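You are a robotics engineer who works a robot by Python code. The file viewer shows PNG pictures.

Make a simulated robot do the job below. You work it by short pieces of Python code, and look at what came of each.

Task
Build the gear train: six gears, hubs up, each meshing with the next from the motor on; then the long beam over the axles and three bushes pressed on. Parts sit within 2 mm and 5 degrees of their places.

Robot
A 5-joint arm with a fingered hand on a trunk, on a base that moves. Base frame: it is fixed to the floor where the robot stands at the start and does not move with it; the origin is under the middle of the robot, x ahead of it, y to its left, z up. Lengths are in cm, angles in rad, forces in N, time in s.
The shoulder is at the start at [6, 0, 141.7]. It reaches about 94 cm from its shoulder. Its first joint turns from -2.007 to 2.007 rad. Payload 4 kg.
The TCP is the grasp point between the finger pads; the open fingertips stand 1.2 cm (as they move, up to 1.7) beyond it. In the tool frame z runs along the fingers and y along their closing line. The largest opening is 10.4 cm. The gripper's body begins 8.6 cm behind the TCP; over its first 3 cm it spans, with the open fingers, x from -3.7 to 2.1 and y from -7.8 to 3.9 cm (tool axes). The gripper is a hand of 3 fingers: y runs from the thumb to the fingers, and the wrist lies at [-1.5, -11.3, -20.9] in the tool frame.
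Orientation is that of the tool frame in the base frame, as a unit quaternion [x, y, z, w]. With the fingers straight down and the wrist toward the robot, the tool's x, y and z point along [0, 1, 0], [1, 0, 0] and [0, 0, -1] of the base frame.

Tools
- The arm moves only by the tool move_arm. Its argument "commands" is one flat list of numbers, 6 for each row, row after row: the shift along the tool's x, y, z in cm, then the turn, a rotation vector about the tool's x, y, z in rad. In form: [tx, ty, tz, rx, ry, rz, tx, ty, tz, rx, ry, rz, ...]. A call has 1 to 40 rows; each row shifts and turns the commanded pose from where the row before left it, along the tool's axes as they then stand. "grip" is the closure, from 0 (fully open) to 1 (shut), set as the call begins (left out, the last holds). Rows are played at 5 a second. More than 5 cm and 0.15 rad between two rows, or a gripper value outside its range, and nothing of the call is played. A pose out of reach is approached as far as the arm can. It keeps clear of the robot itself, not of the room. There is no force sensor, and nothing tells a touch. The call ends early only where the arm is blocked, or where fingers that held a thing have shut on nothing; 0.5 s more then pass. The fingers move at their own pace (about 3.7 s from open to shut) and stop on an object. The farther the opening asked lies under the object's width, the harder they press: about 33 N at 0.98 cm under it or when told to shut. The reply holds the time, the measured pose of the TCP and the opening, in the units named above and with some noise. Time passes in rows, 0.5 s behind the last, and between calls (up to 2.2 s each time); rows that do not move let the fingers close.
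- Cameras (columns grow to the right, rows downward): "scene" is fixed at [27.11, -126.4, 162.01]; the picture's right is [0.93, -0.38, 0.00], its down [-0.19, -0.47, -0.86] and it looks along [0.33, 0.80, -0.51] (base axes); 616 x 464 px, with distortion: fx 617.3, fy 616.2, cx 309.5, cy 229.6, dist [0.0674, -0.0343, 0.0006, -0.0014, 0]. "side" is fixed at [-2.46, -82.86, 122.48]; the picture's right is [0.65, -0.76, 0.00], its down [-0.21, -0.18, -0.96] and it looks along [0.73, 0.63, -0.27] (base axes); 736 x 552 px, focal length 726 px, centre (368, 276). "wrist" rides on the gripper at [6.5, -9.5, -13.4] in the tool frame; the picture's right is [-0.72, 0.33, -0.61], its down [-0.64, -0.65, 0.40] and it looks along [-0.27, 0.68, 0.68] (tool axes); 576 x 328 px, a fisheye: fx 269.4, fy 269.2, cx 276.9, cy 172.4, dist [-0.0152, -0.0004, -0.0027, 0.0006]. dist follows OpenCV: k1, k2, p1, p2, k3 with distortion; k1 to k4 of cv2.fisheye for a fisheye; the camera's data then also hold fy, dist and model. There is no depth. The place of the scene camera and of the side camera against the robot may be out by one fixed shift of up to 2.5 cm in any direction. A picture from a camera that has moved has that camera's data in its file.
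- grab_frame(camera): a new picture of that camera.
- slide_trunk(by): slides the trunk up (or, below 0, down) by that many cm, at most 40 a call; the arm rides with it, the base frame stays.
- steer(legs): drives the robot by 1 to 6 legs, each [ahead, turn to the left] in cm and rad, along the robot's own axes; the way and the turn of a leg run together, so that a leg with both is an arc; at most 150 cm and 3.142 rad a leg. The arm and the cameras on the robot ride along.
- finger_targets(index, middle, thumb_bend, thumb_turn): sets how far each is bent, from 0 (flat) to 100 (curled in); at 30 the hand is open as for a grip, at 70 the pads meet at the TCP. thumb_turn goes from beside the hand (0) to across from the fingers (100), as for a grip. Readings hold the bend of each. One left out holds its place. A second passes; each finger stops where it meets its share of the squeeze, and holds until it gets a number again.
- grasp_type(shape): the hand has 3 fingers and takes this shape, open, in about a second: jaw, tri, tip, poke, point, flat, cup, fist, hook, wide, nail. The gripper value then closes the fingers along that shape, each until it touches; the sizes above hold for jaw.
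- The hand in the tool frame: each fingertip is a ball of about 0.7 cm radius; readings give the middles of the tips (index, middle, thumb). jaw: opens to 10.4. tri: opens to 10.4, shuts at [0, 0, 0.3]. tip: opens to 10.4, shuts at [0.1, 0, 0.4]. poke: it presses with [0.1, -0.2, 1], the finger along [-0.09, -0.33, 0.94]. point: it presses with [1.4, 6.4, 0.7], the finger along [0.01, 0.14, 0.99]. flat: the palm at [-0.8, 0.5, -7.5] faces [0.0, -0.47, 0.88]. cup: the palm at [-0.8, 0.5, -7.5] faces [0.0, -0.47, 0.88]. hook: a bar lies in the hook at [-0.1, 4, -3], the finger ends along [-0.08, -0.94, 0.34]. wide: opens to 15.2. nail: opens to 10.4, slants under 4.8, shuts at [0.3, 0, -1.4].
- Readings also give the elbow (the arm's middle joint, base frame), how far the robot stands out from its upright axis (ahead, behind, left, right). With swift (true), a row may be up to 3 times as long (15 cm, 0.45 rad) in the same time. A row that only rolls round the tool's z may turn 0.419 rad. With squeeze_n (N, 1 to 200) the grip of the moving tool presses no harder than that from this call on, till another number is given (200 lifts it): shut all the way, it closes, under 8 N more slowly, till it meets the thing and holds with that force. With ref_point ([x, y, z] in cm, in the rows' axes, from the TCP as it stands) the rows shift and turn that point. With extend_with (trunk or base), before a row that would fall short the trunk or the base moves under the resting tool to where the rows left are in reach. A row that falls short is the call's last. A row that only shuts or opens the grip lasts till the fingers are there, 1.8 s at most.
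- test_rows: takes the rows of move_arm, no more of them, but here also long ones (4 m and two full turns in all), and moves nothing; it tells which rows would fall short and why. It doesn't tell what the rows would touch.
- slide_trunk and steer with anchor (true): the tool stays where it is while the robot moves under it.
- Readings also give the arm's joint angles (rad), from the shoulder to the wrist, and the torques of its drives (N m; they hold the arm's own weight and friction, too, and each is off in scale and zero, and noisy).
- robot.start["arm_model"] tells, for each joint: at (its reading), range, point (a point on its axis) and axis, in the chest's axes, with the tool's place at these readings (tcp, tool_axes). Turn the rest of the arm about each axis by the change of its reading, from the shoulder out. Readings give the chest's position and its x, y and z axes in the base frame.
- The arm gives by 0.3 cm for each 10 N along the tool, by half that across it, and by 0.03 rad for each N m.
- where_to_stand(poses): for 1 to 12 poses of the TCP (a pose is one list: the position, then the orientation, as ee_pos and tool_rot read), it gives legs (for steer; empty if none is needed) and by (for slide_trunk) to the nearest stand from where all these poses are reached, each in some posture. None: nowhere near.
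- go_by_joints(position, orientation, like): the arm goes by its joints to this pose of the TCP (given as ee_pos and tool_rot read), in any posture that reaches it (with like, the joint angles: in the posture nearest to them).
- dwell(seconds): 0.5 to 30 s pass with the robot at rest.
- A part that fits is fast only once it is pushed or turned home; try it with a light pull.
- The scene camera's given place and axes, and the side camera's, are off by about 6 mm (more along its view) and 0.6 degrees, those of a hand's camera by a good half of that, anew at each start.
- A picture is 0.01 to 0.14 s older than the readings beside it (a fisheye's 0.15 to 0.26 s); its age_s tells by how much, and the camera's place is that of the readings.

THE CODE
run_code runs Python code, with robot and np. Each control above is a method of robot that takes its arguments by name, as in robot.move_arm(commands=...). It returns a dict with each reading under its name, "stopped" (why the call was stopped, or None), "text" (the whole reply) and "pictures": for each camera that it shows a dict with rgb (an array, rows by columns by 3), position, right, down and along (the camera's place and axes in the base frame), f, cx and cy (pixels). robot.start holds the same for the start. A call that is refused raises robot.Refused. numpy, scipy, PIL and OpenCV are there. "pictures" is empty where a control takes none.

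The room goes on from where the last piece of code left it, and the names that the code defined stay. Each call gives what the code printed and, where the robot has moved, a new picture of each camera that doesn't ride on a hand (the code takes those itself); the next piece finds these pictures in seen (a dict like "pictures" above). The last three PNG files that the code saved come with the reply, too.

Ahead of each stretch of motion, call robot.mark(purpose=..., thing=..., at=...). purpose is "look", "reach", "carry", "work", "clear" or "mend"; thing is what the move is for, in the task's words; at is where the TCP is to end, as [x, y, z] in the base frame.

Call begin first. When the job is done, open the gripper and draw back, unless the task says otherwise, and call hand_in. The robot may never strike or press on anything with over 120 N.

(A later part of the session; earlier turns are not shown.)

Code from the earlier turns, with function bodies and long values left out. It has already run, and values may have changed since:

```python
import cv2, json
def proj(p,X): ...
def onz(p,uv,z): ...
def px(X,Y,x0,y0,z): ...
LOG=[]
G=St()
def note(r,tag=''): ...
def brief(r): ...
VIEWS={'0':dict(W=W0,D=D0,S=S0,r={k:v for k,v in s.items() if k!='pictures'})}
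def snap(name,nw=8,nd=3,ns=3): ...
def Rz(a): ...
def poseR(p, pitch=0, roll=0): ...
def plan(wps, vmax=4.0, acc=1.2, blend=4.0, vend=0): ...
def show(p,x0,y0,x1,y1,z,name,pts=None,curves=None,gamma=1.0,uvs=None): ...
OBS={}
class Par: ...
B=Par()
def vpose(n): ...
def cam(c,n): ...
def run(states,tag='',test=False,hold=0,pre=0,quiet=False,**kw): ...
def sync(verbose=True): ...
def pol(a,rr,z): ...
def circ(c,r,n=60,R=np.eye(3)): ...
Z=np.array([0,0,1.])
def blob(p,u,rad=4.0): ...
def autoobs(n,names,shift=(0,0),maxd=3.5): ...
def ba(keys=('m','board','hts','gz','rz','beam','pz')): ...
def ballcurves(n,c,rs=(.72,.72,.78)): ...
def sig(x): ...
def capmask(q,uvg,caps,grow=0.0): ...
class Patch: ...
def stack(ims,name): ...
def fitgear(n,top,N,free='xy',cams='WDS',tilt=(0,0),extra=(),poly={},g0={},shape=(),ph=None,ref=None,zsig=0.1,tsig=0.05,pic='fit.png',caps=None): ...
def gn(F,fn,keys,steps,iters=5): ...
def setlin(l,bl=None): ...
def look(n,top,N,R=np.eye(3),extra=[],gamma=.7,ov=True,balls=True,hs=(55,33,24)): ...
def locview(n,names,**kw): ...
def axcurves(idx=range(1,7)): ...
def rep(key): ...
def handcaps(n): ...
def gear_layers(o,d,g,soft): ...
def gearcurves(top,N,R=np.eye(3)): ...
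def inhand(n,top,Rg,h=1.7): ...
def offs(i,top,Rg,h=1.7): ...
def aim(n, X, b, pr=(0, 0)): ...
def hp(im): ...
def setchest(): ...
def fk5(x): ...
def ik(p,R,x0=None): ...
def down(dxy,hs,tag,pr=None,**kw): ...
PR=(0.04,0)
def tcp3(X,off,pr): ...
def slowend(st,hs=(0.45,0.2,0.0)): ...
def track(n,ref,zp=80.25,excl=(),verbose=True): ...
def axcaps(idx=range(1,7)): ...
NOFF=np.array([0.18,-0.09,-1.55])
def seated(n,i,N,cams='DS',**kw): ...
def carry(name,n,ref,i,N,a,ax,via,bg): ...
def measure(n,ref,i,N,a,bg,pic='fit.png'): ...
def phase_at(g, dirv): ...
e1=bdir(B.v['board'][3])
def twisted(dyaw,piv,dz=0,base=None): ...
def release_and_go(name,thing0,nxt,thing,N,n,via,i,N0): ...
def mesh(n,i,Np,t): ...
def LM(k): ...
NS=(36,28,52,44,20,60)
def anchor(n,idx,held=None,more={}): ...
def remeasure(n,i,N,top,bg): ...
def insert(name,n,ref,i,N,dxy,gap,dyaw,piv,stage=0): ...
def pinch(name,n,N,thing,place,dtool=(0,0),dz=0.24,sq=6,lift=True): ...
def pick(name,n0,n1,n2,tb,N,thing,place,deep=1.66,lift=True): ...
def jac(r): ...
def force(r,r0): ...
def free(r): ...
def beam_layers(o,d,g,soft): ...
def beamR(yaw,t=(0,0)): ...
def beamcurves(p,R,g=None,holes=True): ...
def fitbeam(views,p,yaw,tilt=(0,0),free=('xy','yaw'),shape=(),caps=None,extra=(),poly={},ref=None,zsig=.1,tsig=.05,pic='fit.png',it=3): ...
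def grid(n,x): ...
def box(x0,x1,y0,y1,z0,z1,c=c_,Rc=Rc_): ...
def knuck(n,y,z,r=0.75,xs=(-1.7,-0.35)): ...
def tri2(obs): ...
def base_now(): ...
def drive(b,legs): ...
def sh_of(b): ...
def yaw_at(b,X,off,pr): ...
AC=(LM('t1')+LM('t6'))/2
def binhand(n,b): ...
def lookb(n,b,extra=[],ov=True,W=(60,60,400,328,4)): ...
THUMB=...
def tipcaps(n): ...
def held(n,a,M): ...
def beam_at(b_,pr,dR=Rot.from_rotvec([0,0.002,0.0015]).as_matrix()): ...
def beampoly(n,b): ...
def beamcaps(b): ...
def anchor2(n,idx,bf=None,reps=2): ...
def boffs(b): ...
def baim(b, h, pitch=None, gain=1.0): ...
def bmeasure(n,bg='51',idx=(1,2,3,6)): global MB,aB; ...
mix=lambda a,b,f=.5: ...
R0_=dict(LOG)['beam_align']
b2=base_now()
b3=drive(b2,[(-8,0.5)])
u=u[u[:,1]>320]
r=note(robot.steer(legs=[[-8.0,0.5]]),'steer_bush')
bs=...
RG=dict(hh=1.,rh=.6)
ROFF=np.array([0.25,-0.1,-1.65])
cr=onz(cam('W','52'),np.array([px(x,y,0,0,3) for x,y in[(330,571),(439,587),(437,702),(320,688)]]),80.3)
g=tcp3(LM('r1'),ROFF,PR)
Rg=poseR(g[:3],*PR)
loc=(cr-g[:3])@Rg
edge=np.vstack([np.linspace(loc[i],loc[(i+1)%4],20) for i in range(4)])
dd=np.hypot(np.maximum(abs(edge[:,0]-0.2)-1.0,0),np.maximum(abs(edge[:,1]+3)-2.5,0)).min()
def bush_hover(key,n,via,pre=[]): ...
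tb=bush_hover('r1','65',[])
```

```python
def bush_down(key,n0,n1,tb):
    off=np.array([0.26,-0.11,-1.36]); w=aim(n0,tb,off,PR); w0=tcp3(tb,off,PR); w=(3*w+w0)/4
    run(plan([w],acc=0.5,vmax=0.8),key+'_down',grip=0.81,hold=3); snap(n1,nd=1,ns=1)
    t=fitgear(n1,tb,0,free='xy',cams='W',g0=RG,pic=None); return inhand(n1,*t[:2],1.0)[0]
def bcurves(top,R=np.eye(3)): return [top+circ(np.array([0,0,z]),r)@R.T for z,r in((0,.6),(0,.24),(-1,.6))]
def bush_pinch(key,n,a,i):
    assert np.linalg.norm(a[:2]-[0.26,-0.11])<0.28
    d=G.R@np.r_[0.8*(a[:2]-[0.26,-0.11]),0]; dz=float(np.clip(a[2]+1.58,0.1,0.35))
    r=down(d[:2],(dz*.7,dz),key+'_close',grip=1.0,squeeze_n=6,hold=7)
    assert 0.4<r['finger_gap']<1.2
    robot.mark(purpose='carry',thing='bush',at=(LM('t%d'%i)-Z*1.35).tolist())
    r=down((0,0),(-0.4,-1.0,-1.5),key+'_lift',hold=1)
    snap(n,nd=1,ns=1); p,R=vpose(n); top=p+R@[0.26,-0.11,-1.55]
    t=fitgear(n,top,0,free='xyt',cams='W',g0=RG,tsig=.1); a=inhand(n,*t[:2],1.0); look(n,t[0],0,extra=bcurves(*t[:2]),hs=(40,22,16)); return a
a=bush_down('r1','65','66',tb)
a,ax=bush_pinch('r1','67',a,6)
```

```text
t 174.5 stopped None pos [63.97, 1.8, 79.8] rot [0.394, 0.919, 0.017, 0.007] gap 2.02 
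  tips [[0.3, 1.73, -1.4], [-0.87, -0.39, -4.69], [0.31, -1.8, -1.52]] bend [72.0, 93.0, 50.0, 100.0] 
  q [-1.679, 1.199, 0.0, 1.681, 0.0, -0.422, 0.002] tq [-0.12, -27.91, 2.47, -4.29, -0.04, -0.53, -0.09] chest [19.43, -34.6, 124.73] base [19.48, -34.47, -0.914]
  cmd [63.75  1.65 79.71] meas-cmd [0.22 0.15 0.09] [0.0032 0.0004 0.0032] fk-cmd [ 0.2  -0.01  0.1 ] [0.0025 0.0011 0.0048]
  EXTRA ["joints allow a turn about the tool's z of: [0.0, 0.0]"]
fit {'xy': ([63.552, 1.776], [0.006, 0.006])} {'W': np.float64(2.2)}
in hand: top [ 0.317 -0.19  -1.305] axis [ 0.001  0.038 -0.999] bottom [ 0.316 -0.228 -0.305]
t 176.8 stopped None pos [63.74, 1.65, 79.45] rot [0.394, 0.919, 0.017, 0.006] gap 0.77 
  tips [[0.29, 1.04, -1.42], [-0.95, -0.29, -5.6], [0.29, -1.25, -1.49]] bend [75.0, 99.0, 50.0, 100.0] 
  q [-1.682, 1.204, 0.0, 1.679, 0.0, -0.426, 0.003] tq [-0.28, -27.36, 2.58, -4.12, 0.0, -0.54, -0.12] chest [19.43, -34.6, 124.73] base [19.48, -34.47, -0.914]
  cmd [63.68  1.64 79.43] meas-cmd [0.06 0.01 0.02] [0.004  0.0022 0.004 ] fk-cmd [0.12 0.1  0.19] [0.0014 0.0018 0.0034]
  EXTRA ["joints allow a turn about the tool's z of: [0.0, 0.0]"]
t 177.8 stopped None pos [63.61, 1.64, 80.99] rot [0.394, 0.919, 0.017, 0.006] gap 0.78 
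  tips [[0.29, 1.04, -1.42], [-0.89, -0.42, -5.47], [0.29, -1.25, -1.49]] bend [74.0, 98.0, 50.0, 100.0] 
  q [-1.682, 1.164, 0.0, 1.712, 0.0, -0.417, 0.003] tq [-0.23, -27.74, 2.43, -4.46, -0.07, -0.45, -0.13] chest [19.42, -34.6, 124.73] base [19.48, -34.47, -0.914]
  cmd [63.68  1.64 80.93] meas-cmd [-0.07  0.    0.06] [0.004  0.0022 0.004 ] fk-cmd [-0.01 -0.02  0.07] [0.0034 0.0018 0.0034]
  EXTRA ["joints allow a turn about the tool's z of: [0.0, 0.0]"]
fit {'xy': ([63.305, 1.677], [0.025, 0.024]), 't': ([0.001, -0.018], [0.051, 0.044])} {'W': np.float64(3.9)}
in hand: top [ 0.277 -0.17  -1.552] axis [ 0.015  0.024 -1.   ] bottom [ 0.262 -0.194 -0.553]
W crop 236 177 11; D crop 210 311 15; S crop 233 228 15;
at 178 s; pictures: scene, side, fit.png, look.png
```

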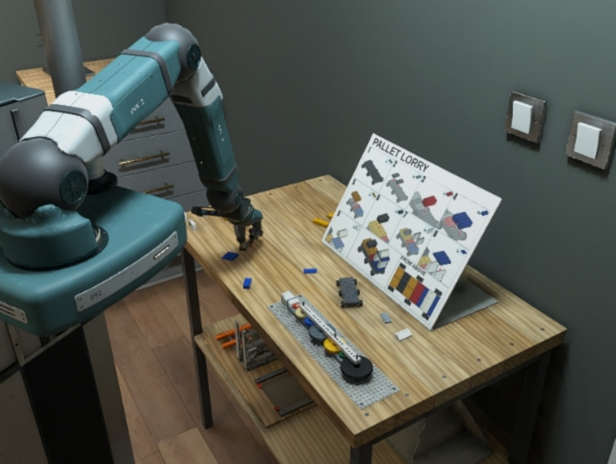

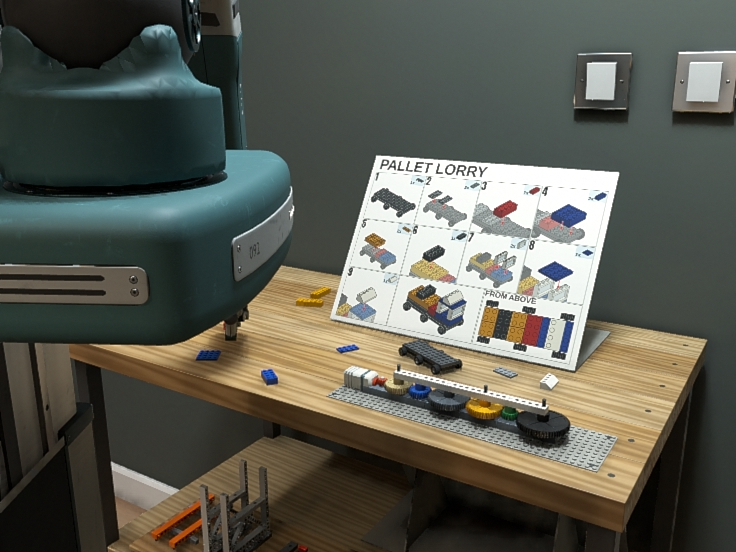

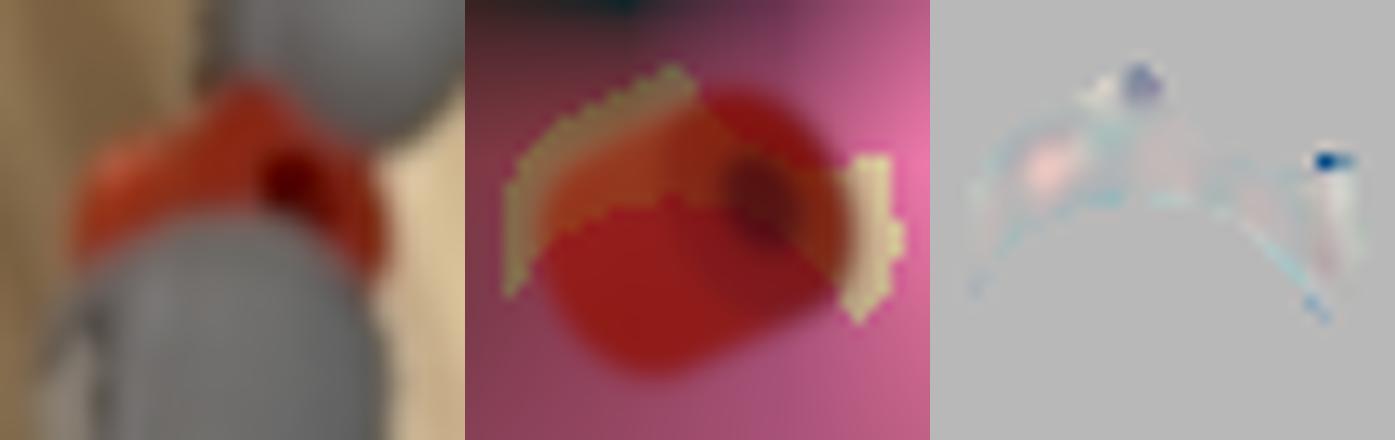

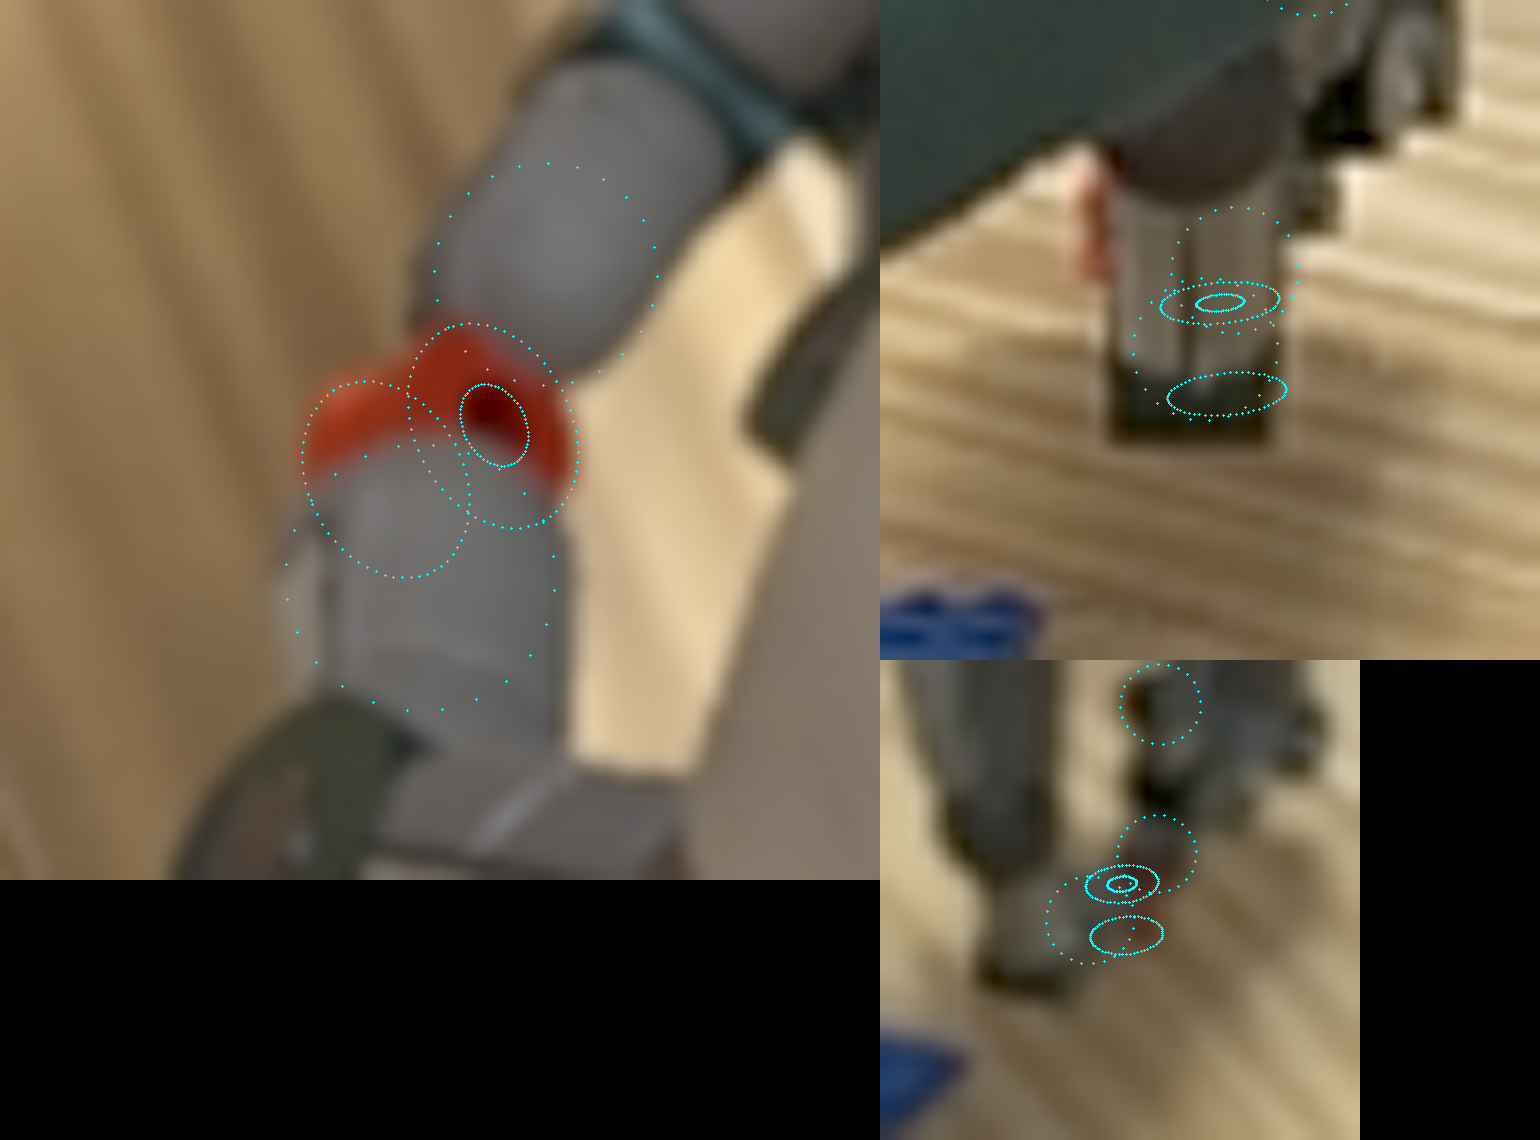

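```python
ZB=83.99; B.v['beam']=np.r_[AC[:2]-0.012*e1[:2],ZB,0.1509]; BSE=(B.v['beam'][:3],0.1509,(0,0)); DONE=[]
def bush_carry(key,n,i,a,ax,via):
    w=tcp3(LM('t%d'%i)+Z*(0.5+0.45),a-1.0*ax,PR)
    st=slowend(plan([np.r_[G.p[:2],84.5,PR]]+[np.r_[x,PR] for x in via]+[np.r_[w[:2],86.2,PR],w],blend=3,acc=0.8,vmax=3.5))
    run(st,key+'_carry',hold=3); snap(n,nw=16,nd=6,ns=6)
def hanchor(n,i):
    w=cam('W',n); caps=handcaps(n)+[(LM('t%d'%j)+Z*0.2,LM('t%d'%j)-Z*.8,0.62 if j in DONE else 0.26) for j in(1,4,6)]; p,R=vpose(n); caps.append((p+R@[.27,-.13,-1.4],p+R@[.27,-.13,-.7],0.7))
    names=[]
    for j in range(25):
        if j in(0,4,9,15,19,24): continue
        u=proj(w,LM('h%d'%j))
        if 30<u[0,0]<560 and 8<u[0,1]<320 and not capmask(w,u[None].astype(float),caps,0.45).any() and cv2.pointPolygonTest(THUMB.astype(np.float32),tuple(map(float,u[0])),True)<-6: names.append('h%d'%j)
    B.add('v'+n,np.zeros(6),[.1]*3+[.001]*3); OBS[('W',n)]={}; autoobs(n,names); o=OBS[('W',n)]
    for j in range(1,7):
        X=LM('b%d'%j)+Z*1.7; u=proj(w,X)[0]
        if j<i+1 and 40<u[0]<560 and 20<u[1]<310:
            t_=fitgear(n,X,NS[j-1],cams='W',free='xy',extra=caps+beamcaps(BSE),poly=dict(W=[THUMB]),pic=None); o['g%d'%j]=proj(w,t_[0]-Z*0.7)[0]
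    sg=np.array([.2 if k[0]=='h' else .5 for k in o])[:,None]
    fn=lambda:((proj(cam('W',n),np.array([LM(k) for k in o]))-np.array(list(o.values())))/sg).ravel()
    B.solve(fn,['v'+n],loss='soft_l1'); print('view',n,B.v['v'+n].round(3),'res',dict(zip(o,(fn().reshape(-1,2)*sg).round(1).tolist())),'pose-cmd',(vpose(n)[0]-VIEWS[n]['cmd'][0]).round(3))
def tight(n):
    c=handcaps(n); return [(a_,b_,r_-0.13) for a_,b_,r_ in c]
def bush_measure(n,i,a,bg='64',anch=True):
    if anch: hanchor(n,i)
    p,R=vpose(n); top=p+R@a; ex=[(LM('t%d'%i)-Z*0.15,LM('t%d'%i)-Z*.8,0.2)] if top[2]-1>84.9 else []
    t=fitgear(n,top,0,free='xy',cams='W',g0=RG,caps=tight(n),extra=ex,pic=None); inhand(n,*t[:2],1.0); offs(i,*t[:2],1.0)
    t=fitgear(n,top,0,free='xyzt',g0=RG,caps=tight(n),extra=ex,ref=bg,tsig=.04); inhand(n,*t[:2],1.0); offs(i,*t[:2],1.0)
    look(n,t[0]-Z*.5,0,extra=bcurves(*t[:2])+[circ(LM('t%d'%i),.24)],balls=False,hs=(55,22,16)); return t
a=np.array([0.275,-0.14,-1.55]); ax=np.array([0,0.04,-1.])
bush_carry('r1','68',6,a,ax,[[67.5,-24,86.8]])
t=bush_measure('68',6,a)
```

```text
t 182.9 stopped None pos [68.34, -48.69, 84.59] rot [0.785, 0.62, 0.011, 0.015] gap 0.78 
  tips [[0.29, 1.04, -1.42], [-0.89, -0.42, -5.47], [0.29, -1.25, -1.49]] bend [74.0, 98.0, 50.0, 100.0] 
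  q [-0.682, 0.979, 0.0, 2.161, 0.0, -0.682, 0.0] tq [-0.1, -23.83, 2.48, -2.24, 0.0, -0.53, -0.13] chest [19.43, -34.61, 124.73] base [19.48, -34.47, -0.914]
  cmd [ 68.3  -48.7   84.74] meas-cmd [ 0.04  0.01 -0.15] [ 0.0028 -0.0013 -0.0017] fk-cmd [ 0.02 -0.03 -0.11] [ 0.0023 -0.0001  0.0008]
  EXTRA ["joints allow a turn about the tool's z of: [0.0, 0.0]"]
h5 [ 0.6 -0.3]; h6 [ 0.7 -0.2]; h7 [ 0.7 -0.3]; h8 [ 0.7 -0.3]; h10 [ 0.8 -0.2]; h11 [ 0.9 -0.1]; h12 [ 0.9 -0.1]; h13 [ 0.9 -0.1]; h14 [ 0.9 -0.2]; h16 [ 0.9 -0.1]; h17 [ 0.9 -0.1]; h18 [ 0.8 -0.1]; h20 [1. 0.]; h21 [1. 0.]; h22 [1.2 0.2]; 
fit {'xy': ([66.429, -36.555], [0.004, 0.005]), 'ph': ([-0.219], [0.109])} {'W': np.float64(7.9)}
fit {'xy': ([67.134, -41.304], [0.005, 0.007]), 'ph': ([4.838], [0.164])} {'W': np.float64(13.1)}
fit {'xy': ([67.621, -44.434], [0.013, 0.017]), 'ph': ([2.602], [0.386])} {'W': np.float64(6.5)}
fit {'xy': ([68.197, -48.428], [0.005, 0.005]), 'ph': ([1.338], [0.142])} {'W': 2.0}
view 68 [-0.008  0.044 -0.041 -0.     0.     0.001] res {'h5': [-0.0, 0.0], 'h6': [-0.0, -0.0], 'h7': [0.0, 0.0], 'h8': [-0.0, 0.0], 'h10': [-0.0, -0.0], 'h11': [-0.1, -0.0], 'h12': [-0.0, -0.0], 'h13': [-0.0, -0.0], 'h14': [0.0, 0.1], 'h16': [0.1, 0.0], 'h17': [0.1, -0.0], 'h18': [0.2, 0.0], 'h20': [-0.0, -0.1], 'h21': [-0.1, -0.1], 'h22': [-0.3, -0.2], 'g3': [-0.3, 0.4], 'g4': [-0.0, 0.3], 'g5': [0.5, 0.7], 'g6': [0.2, 0.1]} pose-cmd [ 0.008  0.081 -0.133]
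fit {'xy': ([68.11, -48.287], [0.025, 0.013])} {'W': np.float64(8.1)}
in hand: top [ 0.273 -0.208 -1.553] axis [-0.     0.038 -0.999] bottom [ 0.274 -0.246 -0.553]
bottom-axle tip [-0.056  0.095  0.368] top-axle [-0.056  0.095  1.368] axis [0. 0. 1.]
fit {'xy': ([68.139, -48.317], [0.029, 0.02]), 'z': ([86.118], [0.018]), 't': ([0.013, -0.001], [0.027, 0.033])} {'W': np.float64(8.3), 'D': np.float64(15.2), 'S': np.float64(10.5)}
in hand: top [ 0.251 -0.174 -1.519] axis [-0.014  0.04  -0.999] bottom [ 0.264 -0.214 -0.52 ]
bottom-axle tip [-0.026  0.079  0.336] top-axle [-0.027  0.065  1.336] axis [-0.001 -0.013  1.   ]
W crop 216 165 8; D crop 521 374 15; S crop 340 337 15;
at 183 s; pictures: scene, side, fit.png, look.png
```

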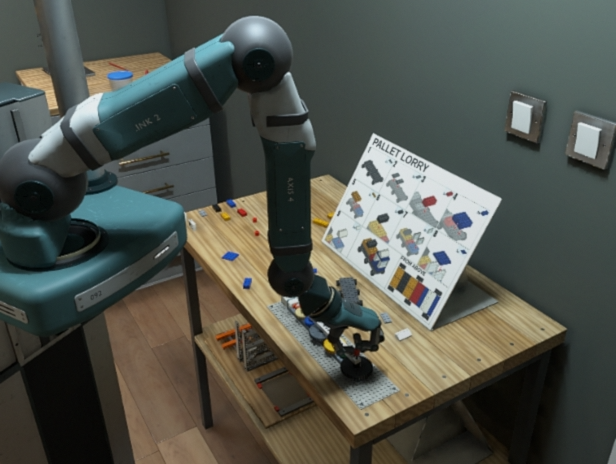

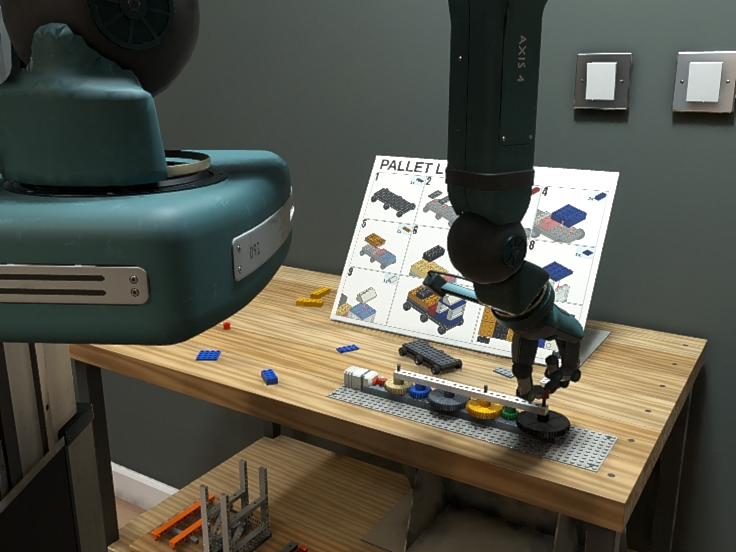

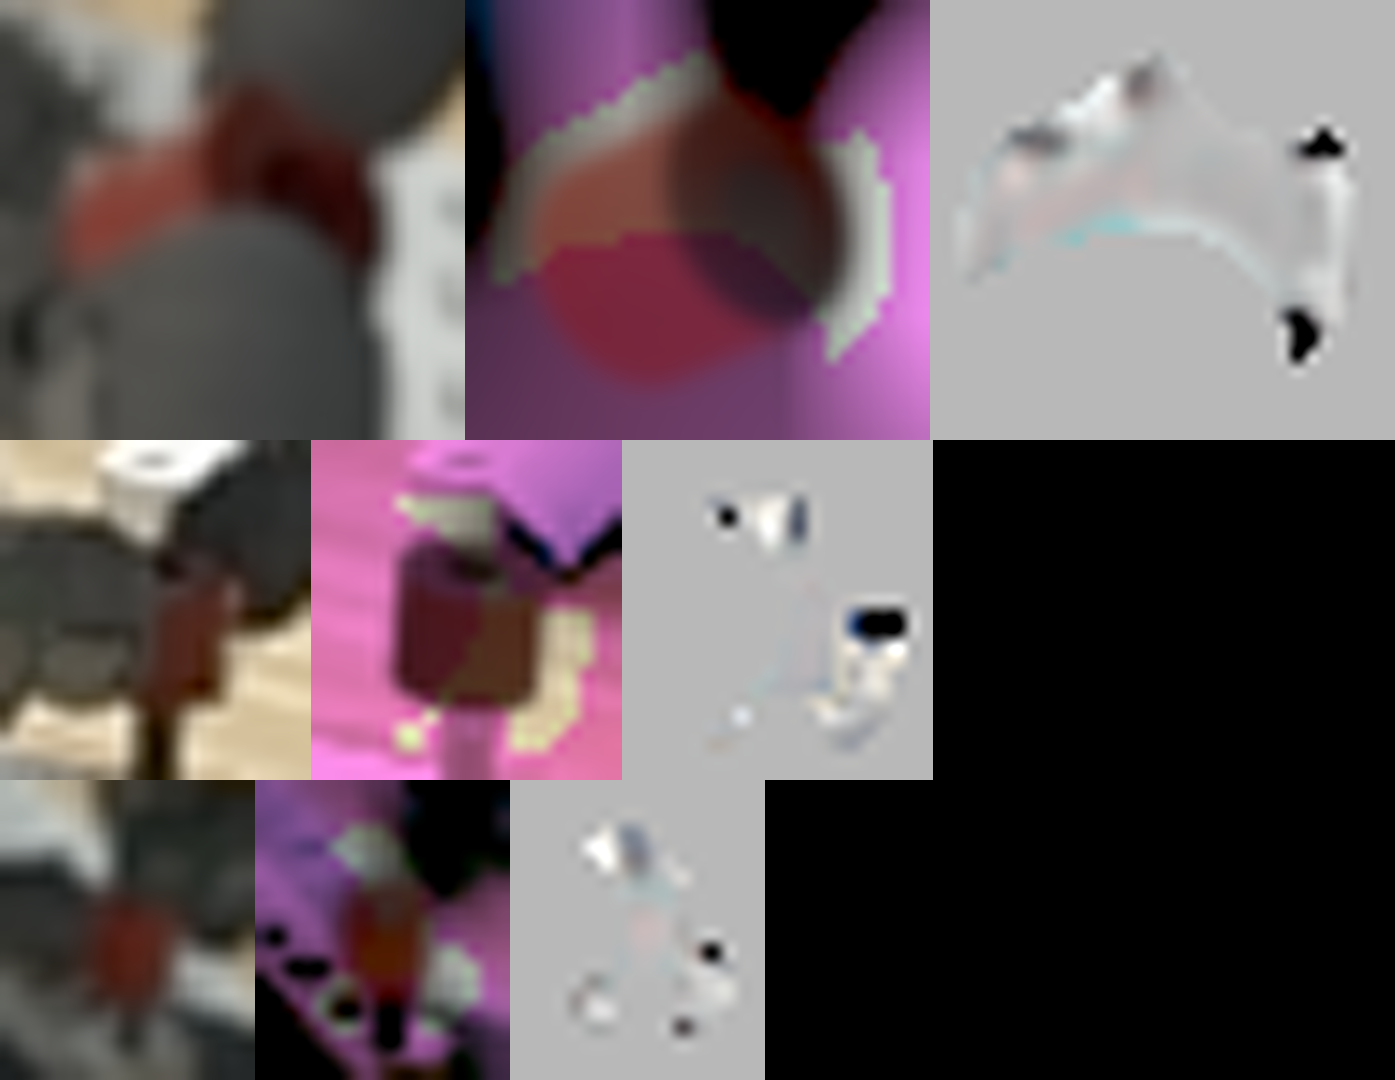

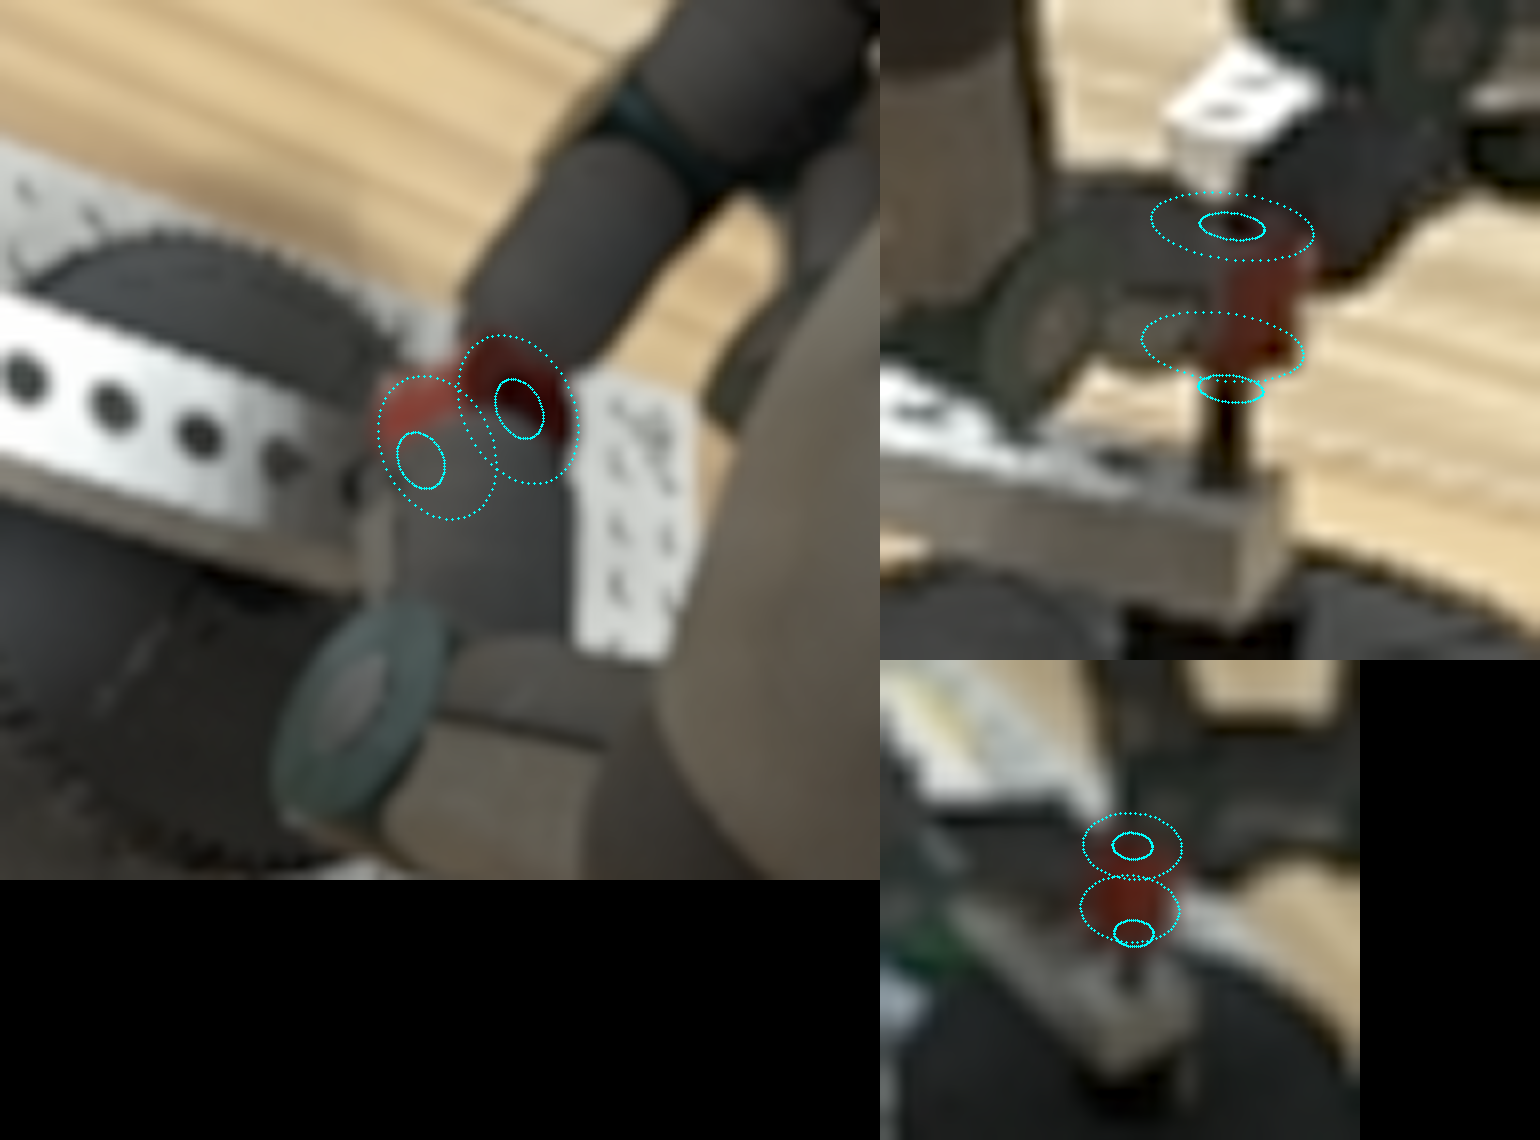

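```python
if '_gl' not in globals(): _gl=gear_layers
def gear_layers(o,d,g,soft):
    if g['N'] or 'rw' not in g: return _gl(o,d,g,soft)
    def at(z):
        t=(z-o[2])/d[...,2]; return o[0]+t*d[...,0],o[1]+t*d[...,1]
    def seg(z0,z1):
        x0,y0=at(z0); x1,y1=at(z1); dx,dy=x1-x0,y1-y0
        t=np.clip(-(x0*dx+y0*dy)/(dx*dx+dy*dy+1e-9),0,1); return np.hypot(x0+t*dx,y0+t*dy)
    r0=np.hypot(*at(0)); T=sig((g['rh']-r0)/soft); hole=sig((g['ro']-r0)/soft); h,f=g['hh'],g['hf']
    cov=np.maximum.reduce([T,sig((g['rh']-seg(0,-f))/soft),sig((g['rw']-seg(0,-h))/soft),sig((g['rh']-seg(f-h,-h))/soft)])
    return dict(hole=hole,htop=T-hole,hside=cov-T,bg=1-cov)
RG=dict(hh=1.,rh=.62,rw=.52,hf=.2)
for n,k in [('65','r1'),('65','r2'),('52','r1'),('56','r1'),('51','r1')]:
    t_=fitgear(n,LM(k),0,free='xy',cams='W',g0=RG,shape=('hh','rh','rw','hf','ro'),pic='a.png' if (n,k)==('65','r1') else None)
```

```text
fit {'xy': ([63.559, 1.74], [0.007, 0.008]), 'hh': ([0.974], [0.034]), 'rh': ([0.628], [0.009]), 'rw': ([0.52], [0.1]), 'hf': ([0.194], [0.084]), 'ro': ([0.25], [0.009])} {'W': np.float64(2.9)}
fit {'xy': ([67.589, 8.545], [0.013, 0.01]), 'hh': ([0.998], [0.035]), 'rh': ([0.595], [0.011]), 'rw': ([0.56], [0.029]), 'hf': ([0.227], [0.088]), 'ro': ([0.233], [0.023])} {'W': np.float64(7.8)}
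fit {'xy': ([63.627, 1.736], [0.008, 0.007]), 'hh': ([0.919], [0.028]), 'rh': ([0.638], [0.009]), 'rw': ([0.52], [0.1]), 'hf': ([0.199], [0.089]), 'ro': ([0.222], [0.012])} {'W': np.float64(6.7)}
fit {'xy': ([63.51, 1.892], [0.006, 0.005]), 'hh': ([0.973], [0.028]), 'rh': ([0.619], [0.008]), 'rw': ([0.52], [0.1]), 'hf': ([0.137], [0.071]), 'ro': ([0.238], [0.01])} {'W': np.float64(4.4)}
fit {'xy': ([63.392, 2.067], [0.008, 0.006]), 'hh': ([0.963], [0.025]), 'rh': ([0.611], [0.009]), 'rw': ([0.52], [0.1]), 'hf': ([0.08], [0.052]), 'ro': ([0.219], [0.013])} {'W': np.float64(5.7)}
at 183 s; pictures: a.png
```

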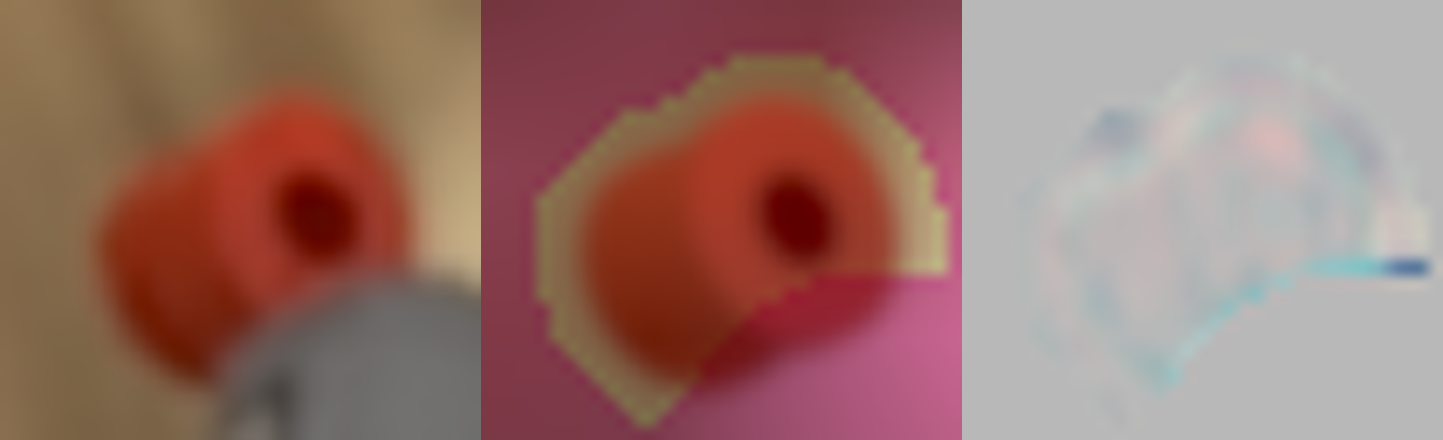

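```python
RG=dict(hh=1.,rh=.615,rw=.52,hf=.17,ro=.24)
p,R=vpose('67'); t_=fitgear('67',p+R@[.27,-.13,-1.53],0,free='xyt',cams='W',g0=RG,caps=tight('67'),tsig=.05,pic='a.png'); inhand('67',*t_[:2],1.0)
t=bush_measure('68',6,np.array([.27,-.13,-1.53]),anch=False)
```

```text
fit {'xy': ([63.325, 1.696], [0.025, 0.024]), 't': ([0.02, 0.007], [0.038, 0.038])} {'W': np.float64(6.4)}
in hand: top [ 0.277 -0.144 -1.53 ] axis [-0.016  0.028 -0.999] bottom [ 0.294 -0.172 -0.531]
fit {'xy': ([68.145, -48.294], [0.024, 0.012])} {'W': np.float64(8.3)}
in hand: top [ 0.274 -0.173 -1.532] axis [-0.     0.038 -0.999] bottom [ 0.275 -0.211 -0.532]
bottom-axle tip [-0.02   0.088  0.348] top-axle [-0.02   0.088  1.348] axis [0. 0. 1.]
fit {'xy': ([68.162, -48.314], [0.029, 0.018]), 'z': ([86.125], [0.018]), 't': ([0.033, -0.002], [0.024, 0.03])} {'W': np.float64(8.1), 'D': np.float64(13.0), 'S': np.float64(10.6)}
in hand: top [ 0.259 -0.152 -1.525] axis [-0.033  0.044 -0.998] bottom [ 0.292 -0.196 -0.527]
bottom-axle tip [-0.002  0.101  0.343] top-axle [-0.004  0.068  1.342] axis [-0.002 -0.033  0.999]
W crop 217 165 8; D crop 522 374 15; S crop 340 337 15;
at 183 s; pictures: a.png, fit.png, look.png
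```

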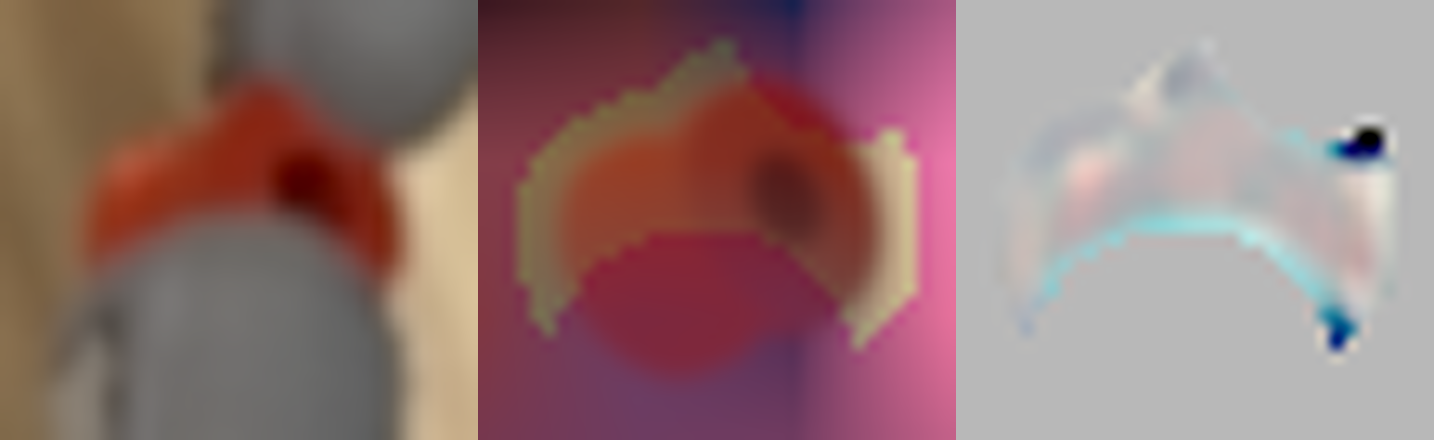

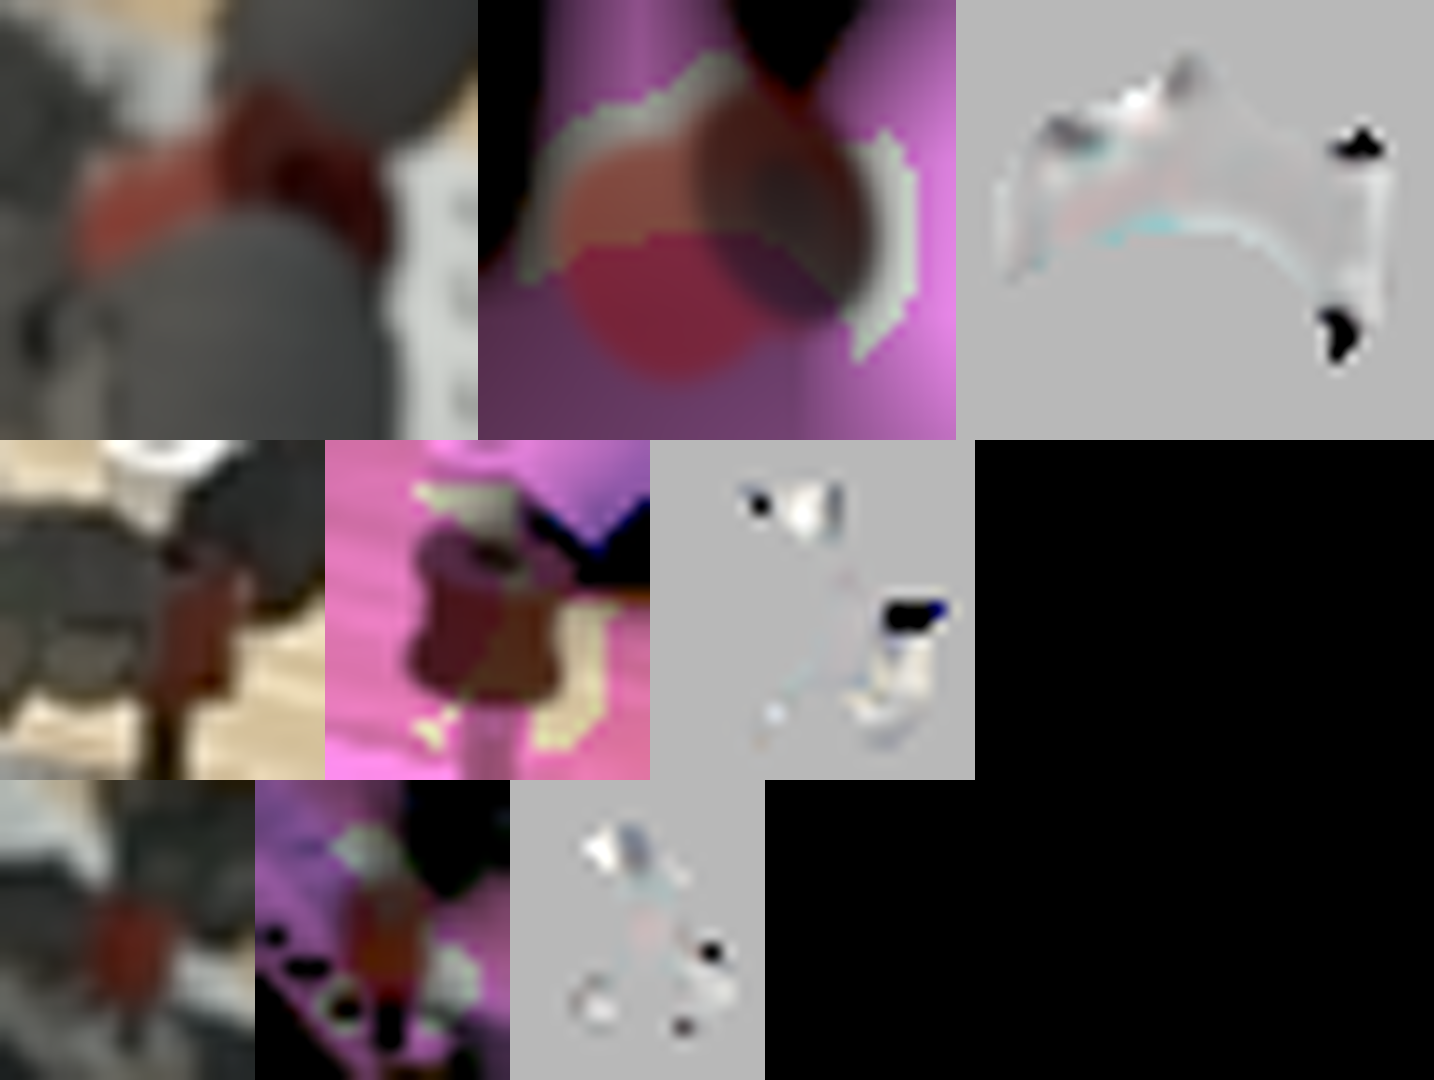

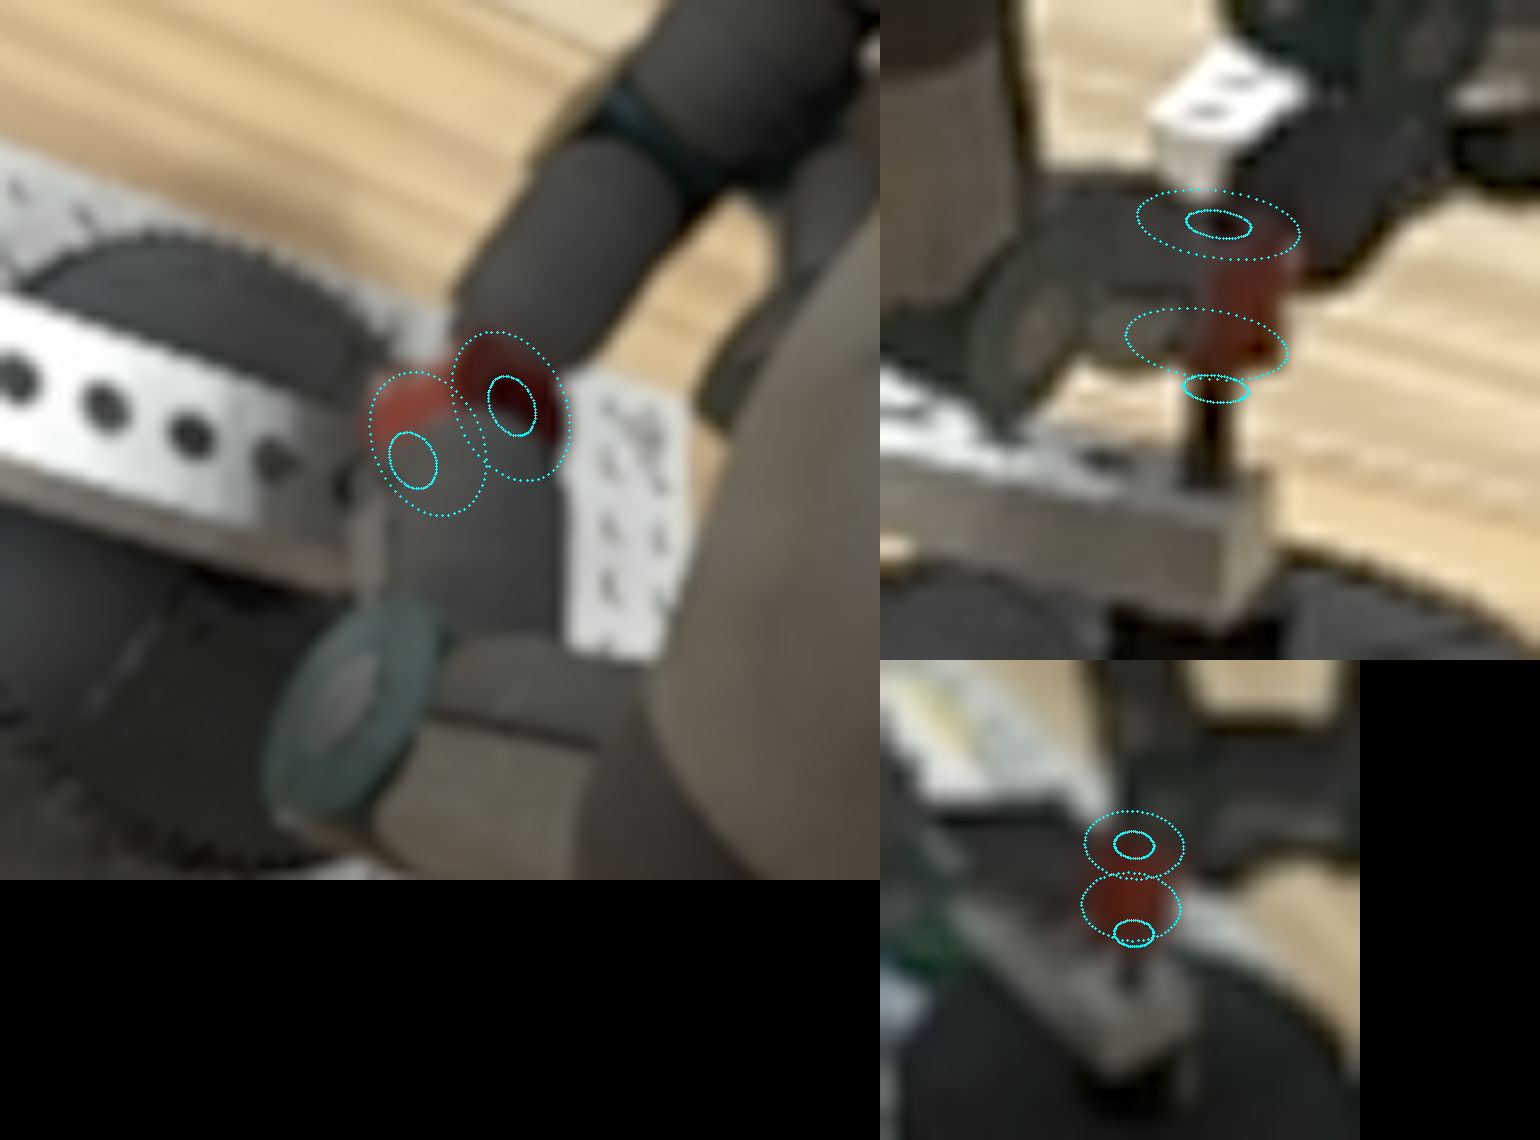

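```python
R0_=dict(LOG)['r1_carry']; a=np.array([.27,-.15,-1.53])
r=down((0.02,-0.065),(0.1,0.28,0.42,0.55),'r1_in1',hold=2); force(r,R0_); snap('69',nw=8,nd=4,ns=4); t=bush_measure('69',6,a)
```

```text
t 184.2 stopped None pos [68.26, -48.54, 84.18] rot [0.785, 0.62, 0.011, 0.015] gap 0.78 
  tips [[0.29, 1.04, -1.42], [-0.89, -0.42, -5.47], [0.29, -1.25, -1.49]] bend [74.0, 98.0, 50.0, 100.0] 
  q [-0.682, 0.993, 0.0, 2.154, 0.0, -0.691, 0.0] tq [-0.28, -23.19, 2.44, -1.61, -0.04, -0.28, -0.13] chest [19.43, -34.61, 124.73] base [19.48, -34.47, -0.914]
  cmd [ 68.32 -48.76  84.19] meas-cmd [-0.06  0.22 -0.01] [ 0.0028 -0.0012 -0.0029] fk-cmd [0.01 0.04 0.01] [ 0.0004 -0.0001 -0.0005]
  EXTRA ["joints allow a turn about the tool's z of: [0.0, 0.0]"]
F [ 0.9 -0.6  0.4] radial 1.0 res [ 0.1  0.1 -0.3  0.  -2.   0.   0.2]
h5 [-0.2 -1.6]; h6 [-0.1 -1.5]; h7 [-0.2 -1.5]; h8 [-0.1 -1.5]; h10 [-0.2 -1.5]; h11 [-0.3 -1.5]; h12 [-0.3 -1.5]; h13 [-0.2 -1.5]; h14 [-0.  -1.6]; h16 [-0.3 -1.4]; h17 [-0.2 -1.1]; h18 [-0.2 -1.2]; h20 [-0.3 -1. ]; h21 [-0.1 -0.8]; h22 [ 0.2 -0.7]; 
fit {'xy': ([66.457, -36.462], [0.004, 0.005]), 'ph': ([-0.175], [0.107])} {'W': np.float64(8.3)}
fit {'xy': ([67.164, -41.218], [0.005, 0.007]), 'ph': ([4.809], [0.16])} {'W': np.float64(12.9)}
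fit {'xy': ([67.668, -44.372], [0.01, 0.014]), 'ph': ([1.591], [0.313])} {'W': np.float64(6.4)}
fit {'xy': ([68.24, -48.35], [0.006, 0.006]), 'ph': ([1.168], [0.14])} {'W': np.float64(2.3)}
view 69 [-0.035 -0.044 -0.048 -0.     0.     0.001] res {'h5': [0.0, 0.0], 'h6': [-0.0, -0.1], 'h7': [0.0, -0.1], 'h8': [-0.1, -0.0], 'h10': [-0.1, 0.0], 'h11': [0.1, 0.0], 'h12': [0.1, 0.0], 'h13': [-0.0, 0.1], 'h14': [-0.2, 0.2], 'h16': [0.1, 0.1], 'h17': [-0.0, -0.2], 'h18': [0.0, 0.0], 'h20': [0.2, -0.1], 'h21': [0.0, -0.2], 'h22': [-0.3, -0.3], 'g3': [-0.2, 0.4], 'g4': [-0.0, 0.2], 'g5': [0.2, 0.7], 'g6': [0.1, 0.2]} pose-cmd [-0.059  0.101 -0.047]
fit {'xy': ([68.17, -48.352], [0.026, 0.014])} {'W': np.float64(8.7)}
in hand: top [ 0.28  -0.099 -1.528] axis [-0.     0.039 -0.999] bottom [ 0.28  -0.137 -0.529]
bottom-axle tip [ 0.005  0.03  -0.116] top-axle [0.005 0.03  0.884] axis [0. 0. 1.]
fit {'xy': ([68.172, -48.365], [0.034, 0.023]), 'z': ([85.65], [0.024]), 't': ([0.005, -0.011], [0.028, 0.033])} {'W': np.float64(8.5), 'D': np.float64(22.6), 'S': np.float64(11.1)}
in hand: top [ 0.267 -0.095 -1.511] axis [-0.007  0.029 -1.   ] bottom [ 0.274 -0.124 -0.512]
bottom-axle tip [ 0.017  0.022 -0.133] top-axle [0.006 0.017 0.867] axis [-0.011 -0.005  1.   ]
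W crop 217 164 8; D crop 522 378 15; S crop 340 339 15;
at 184 s; pictures: scene, side, fit.png, look.png
```

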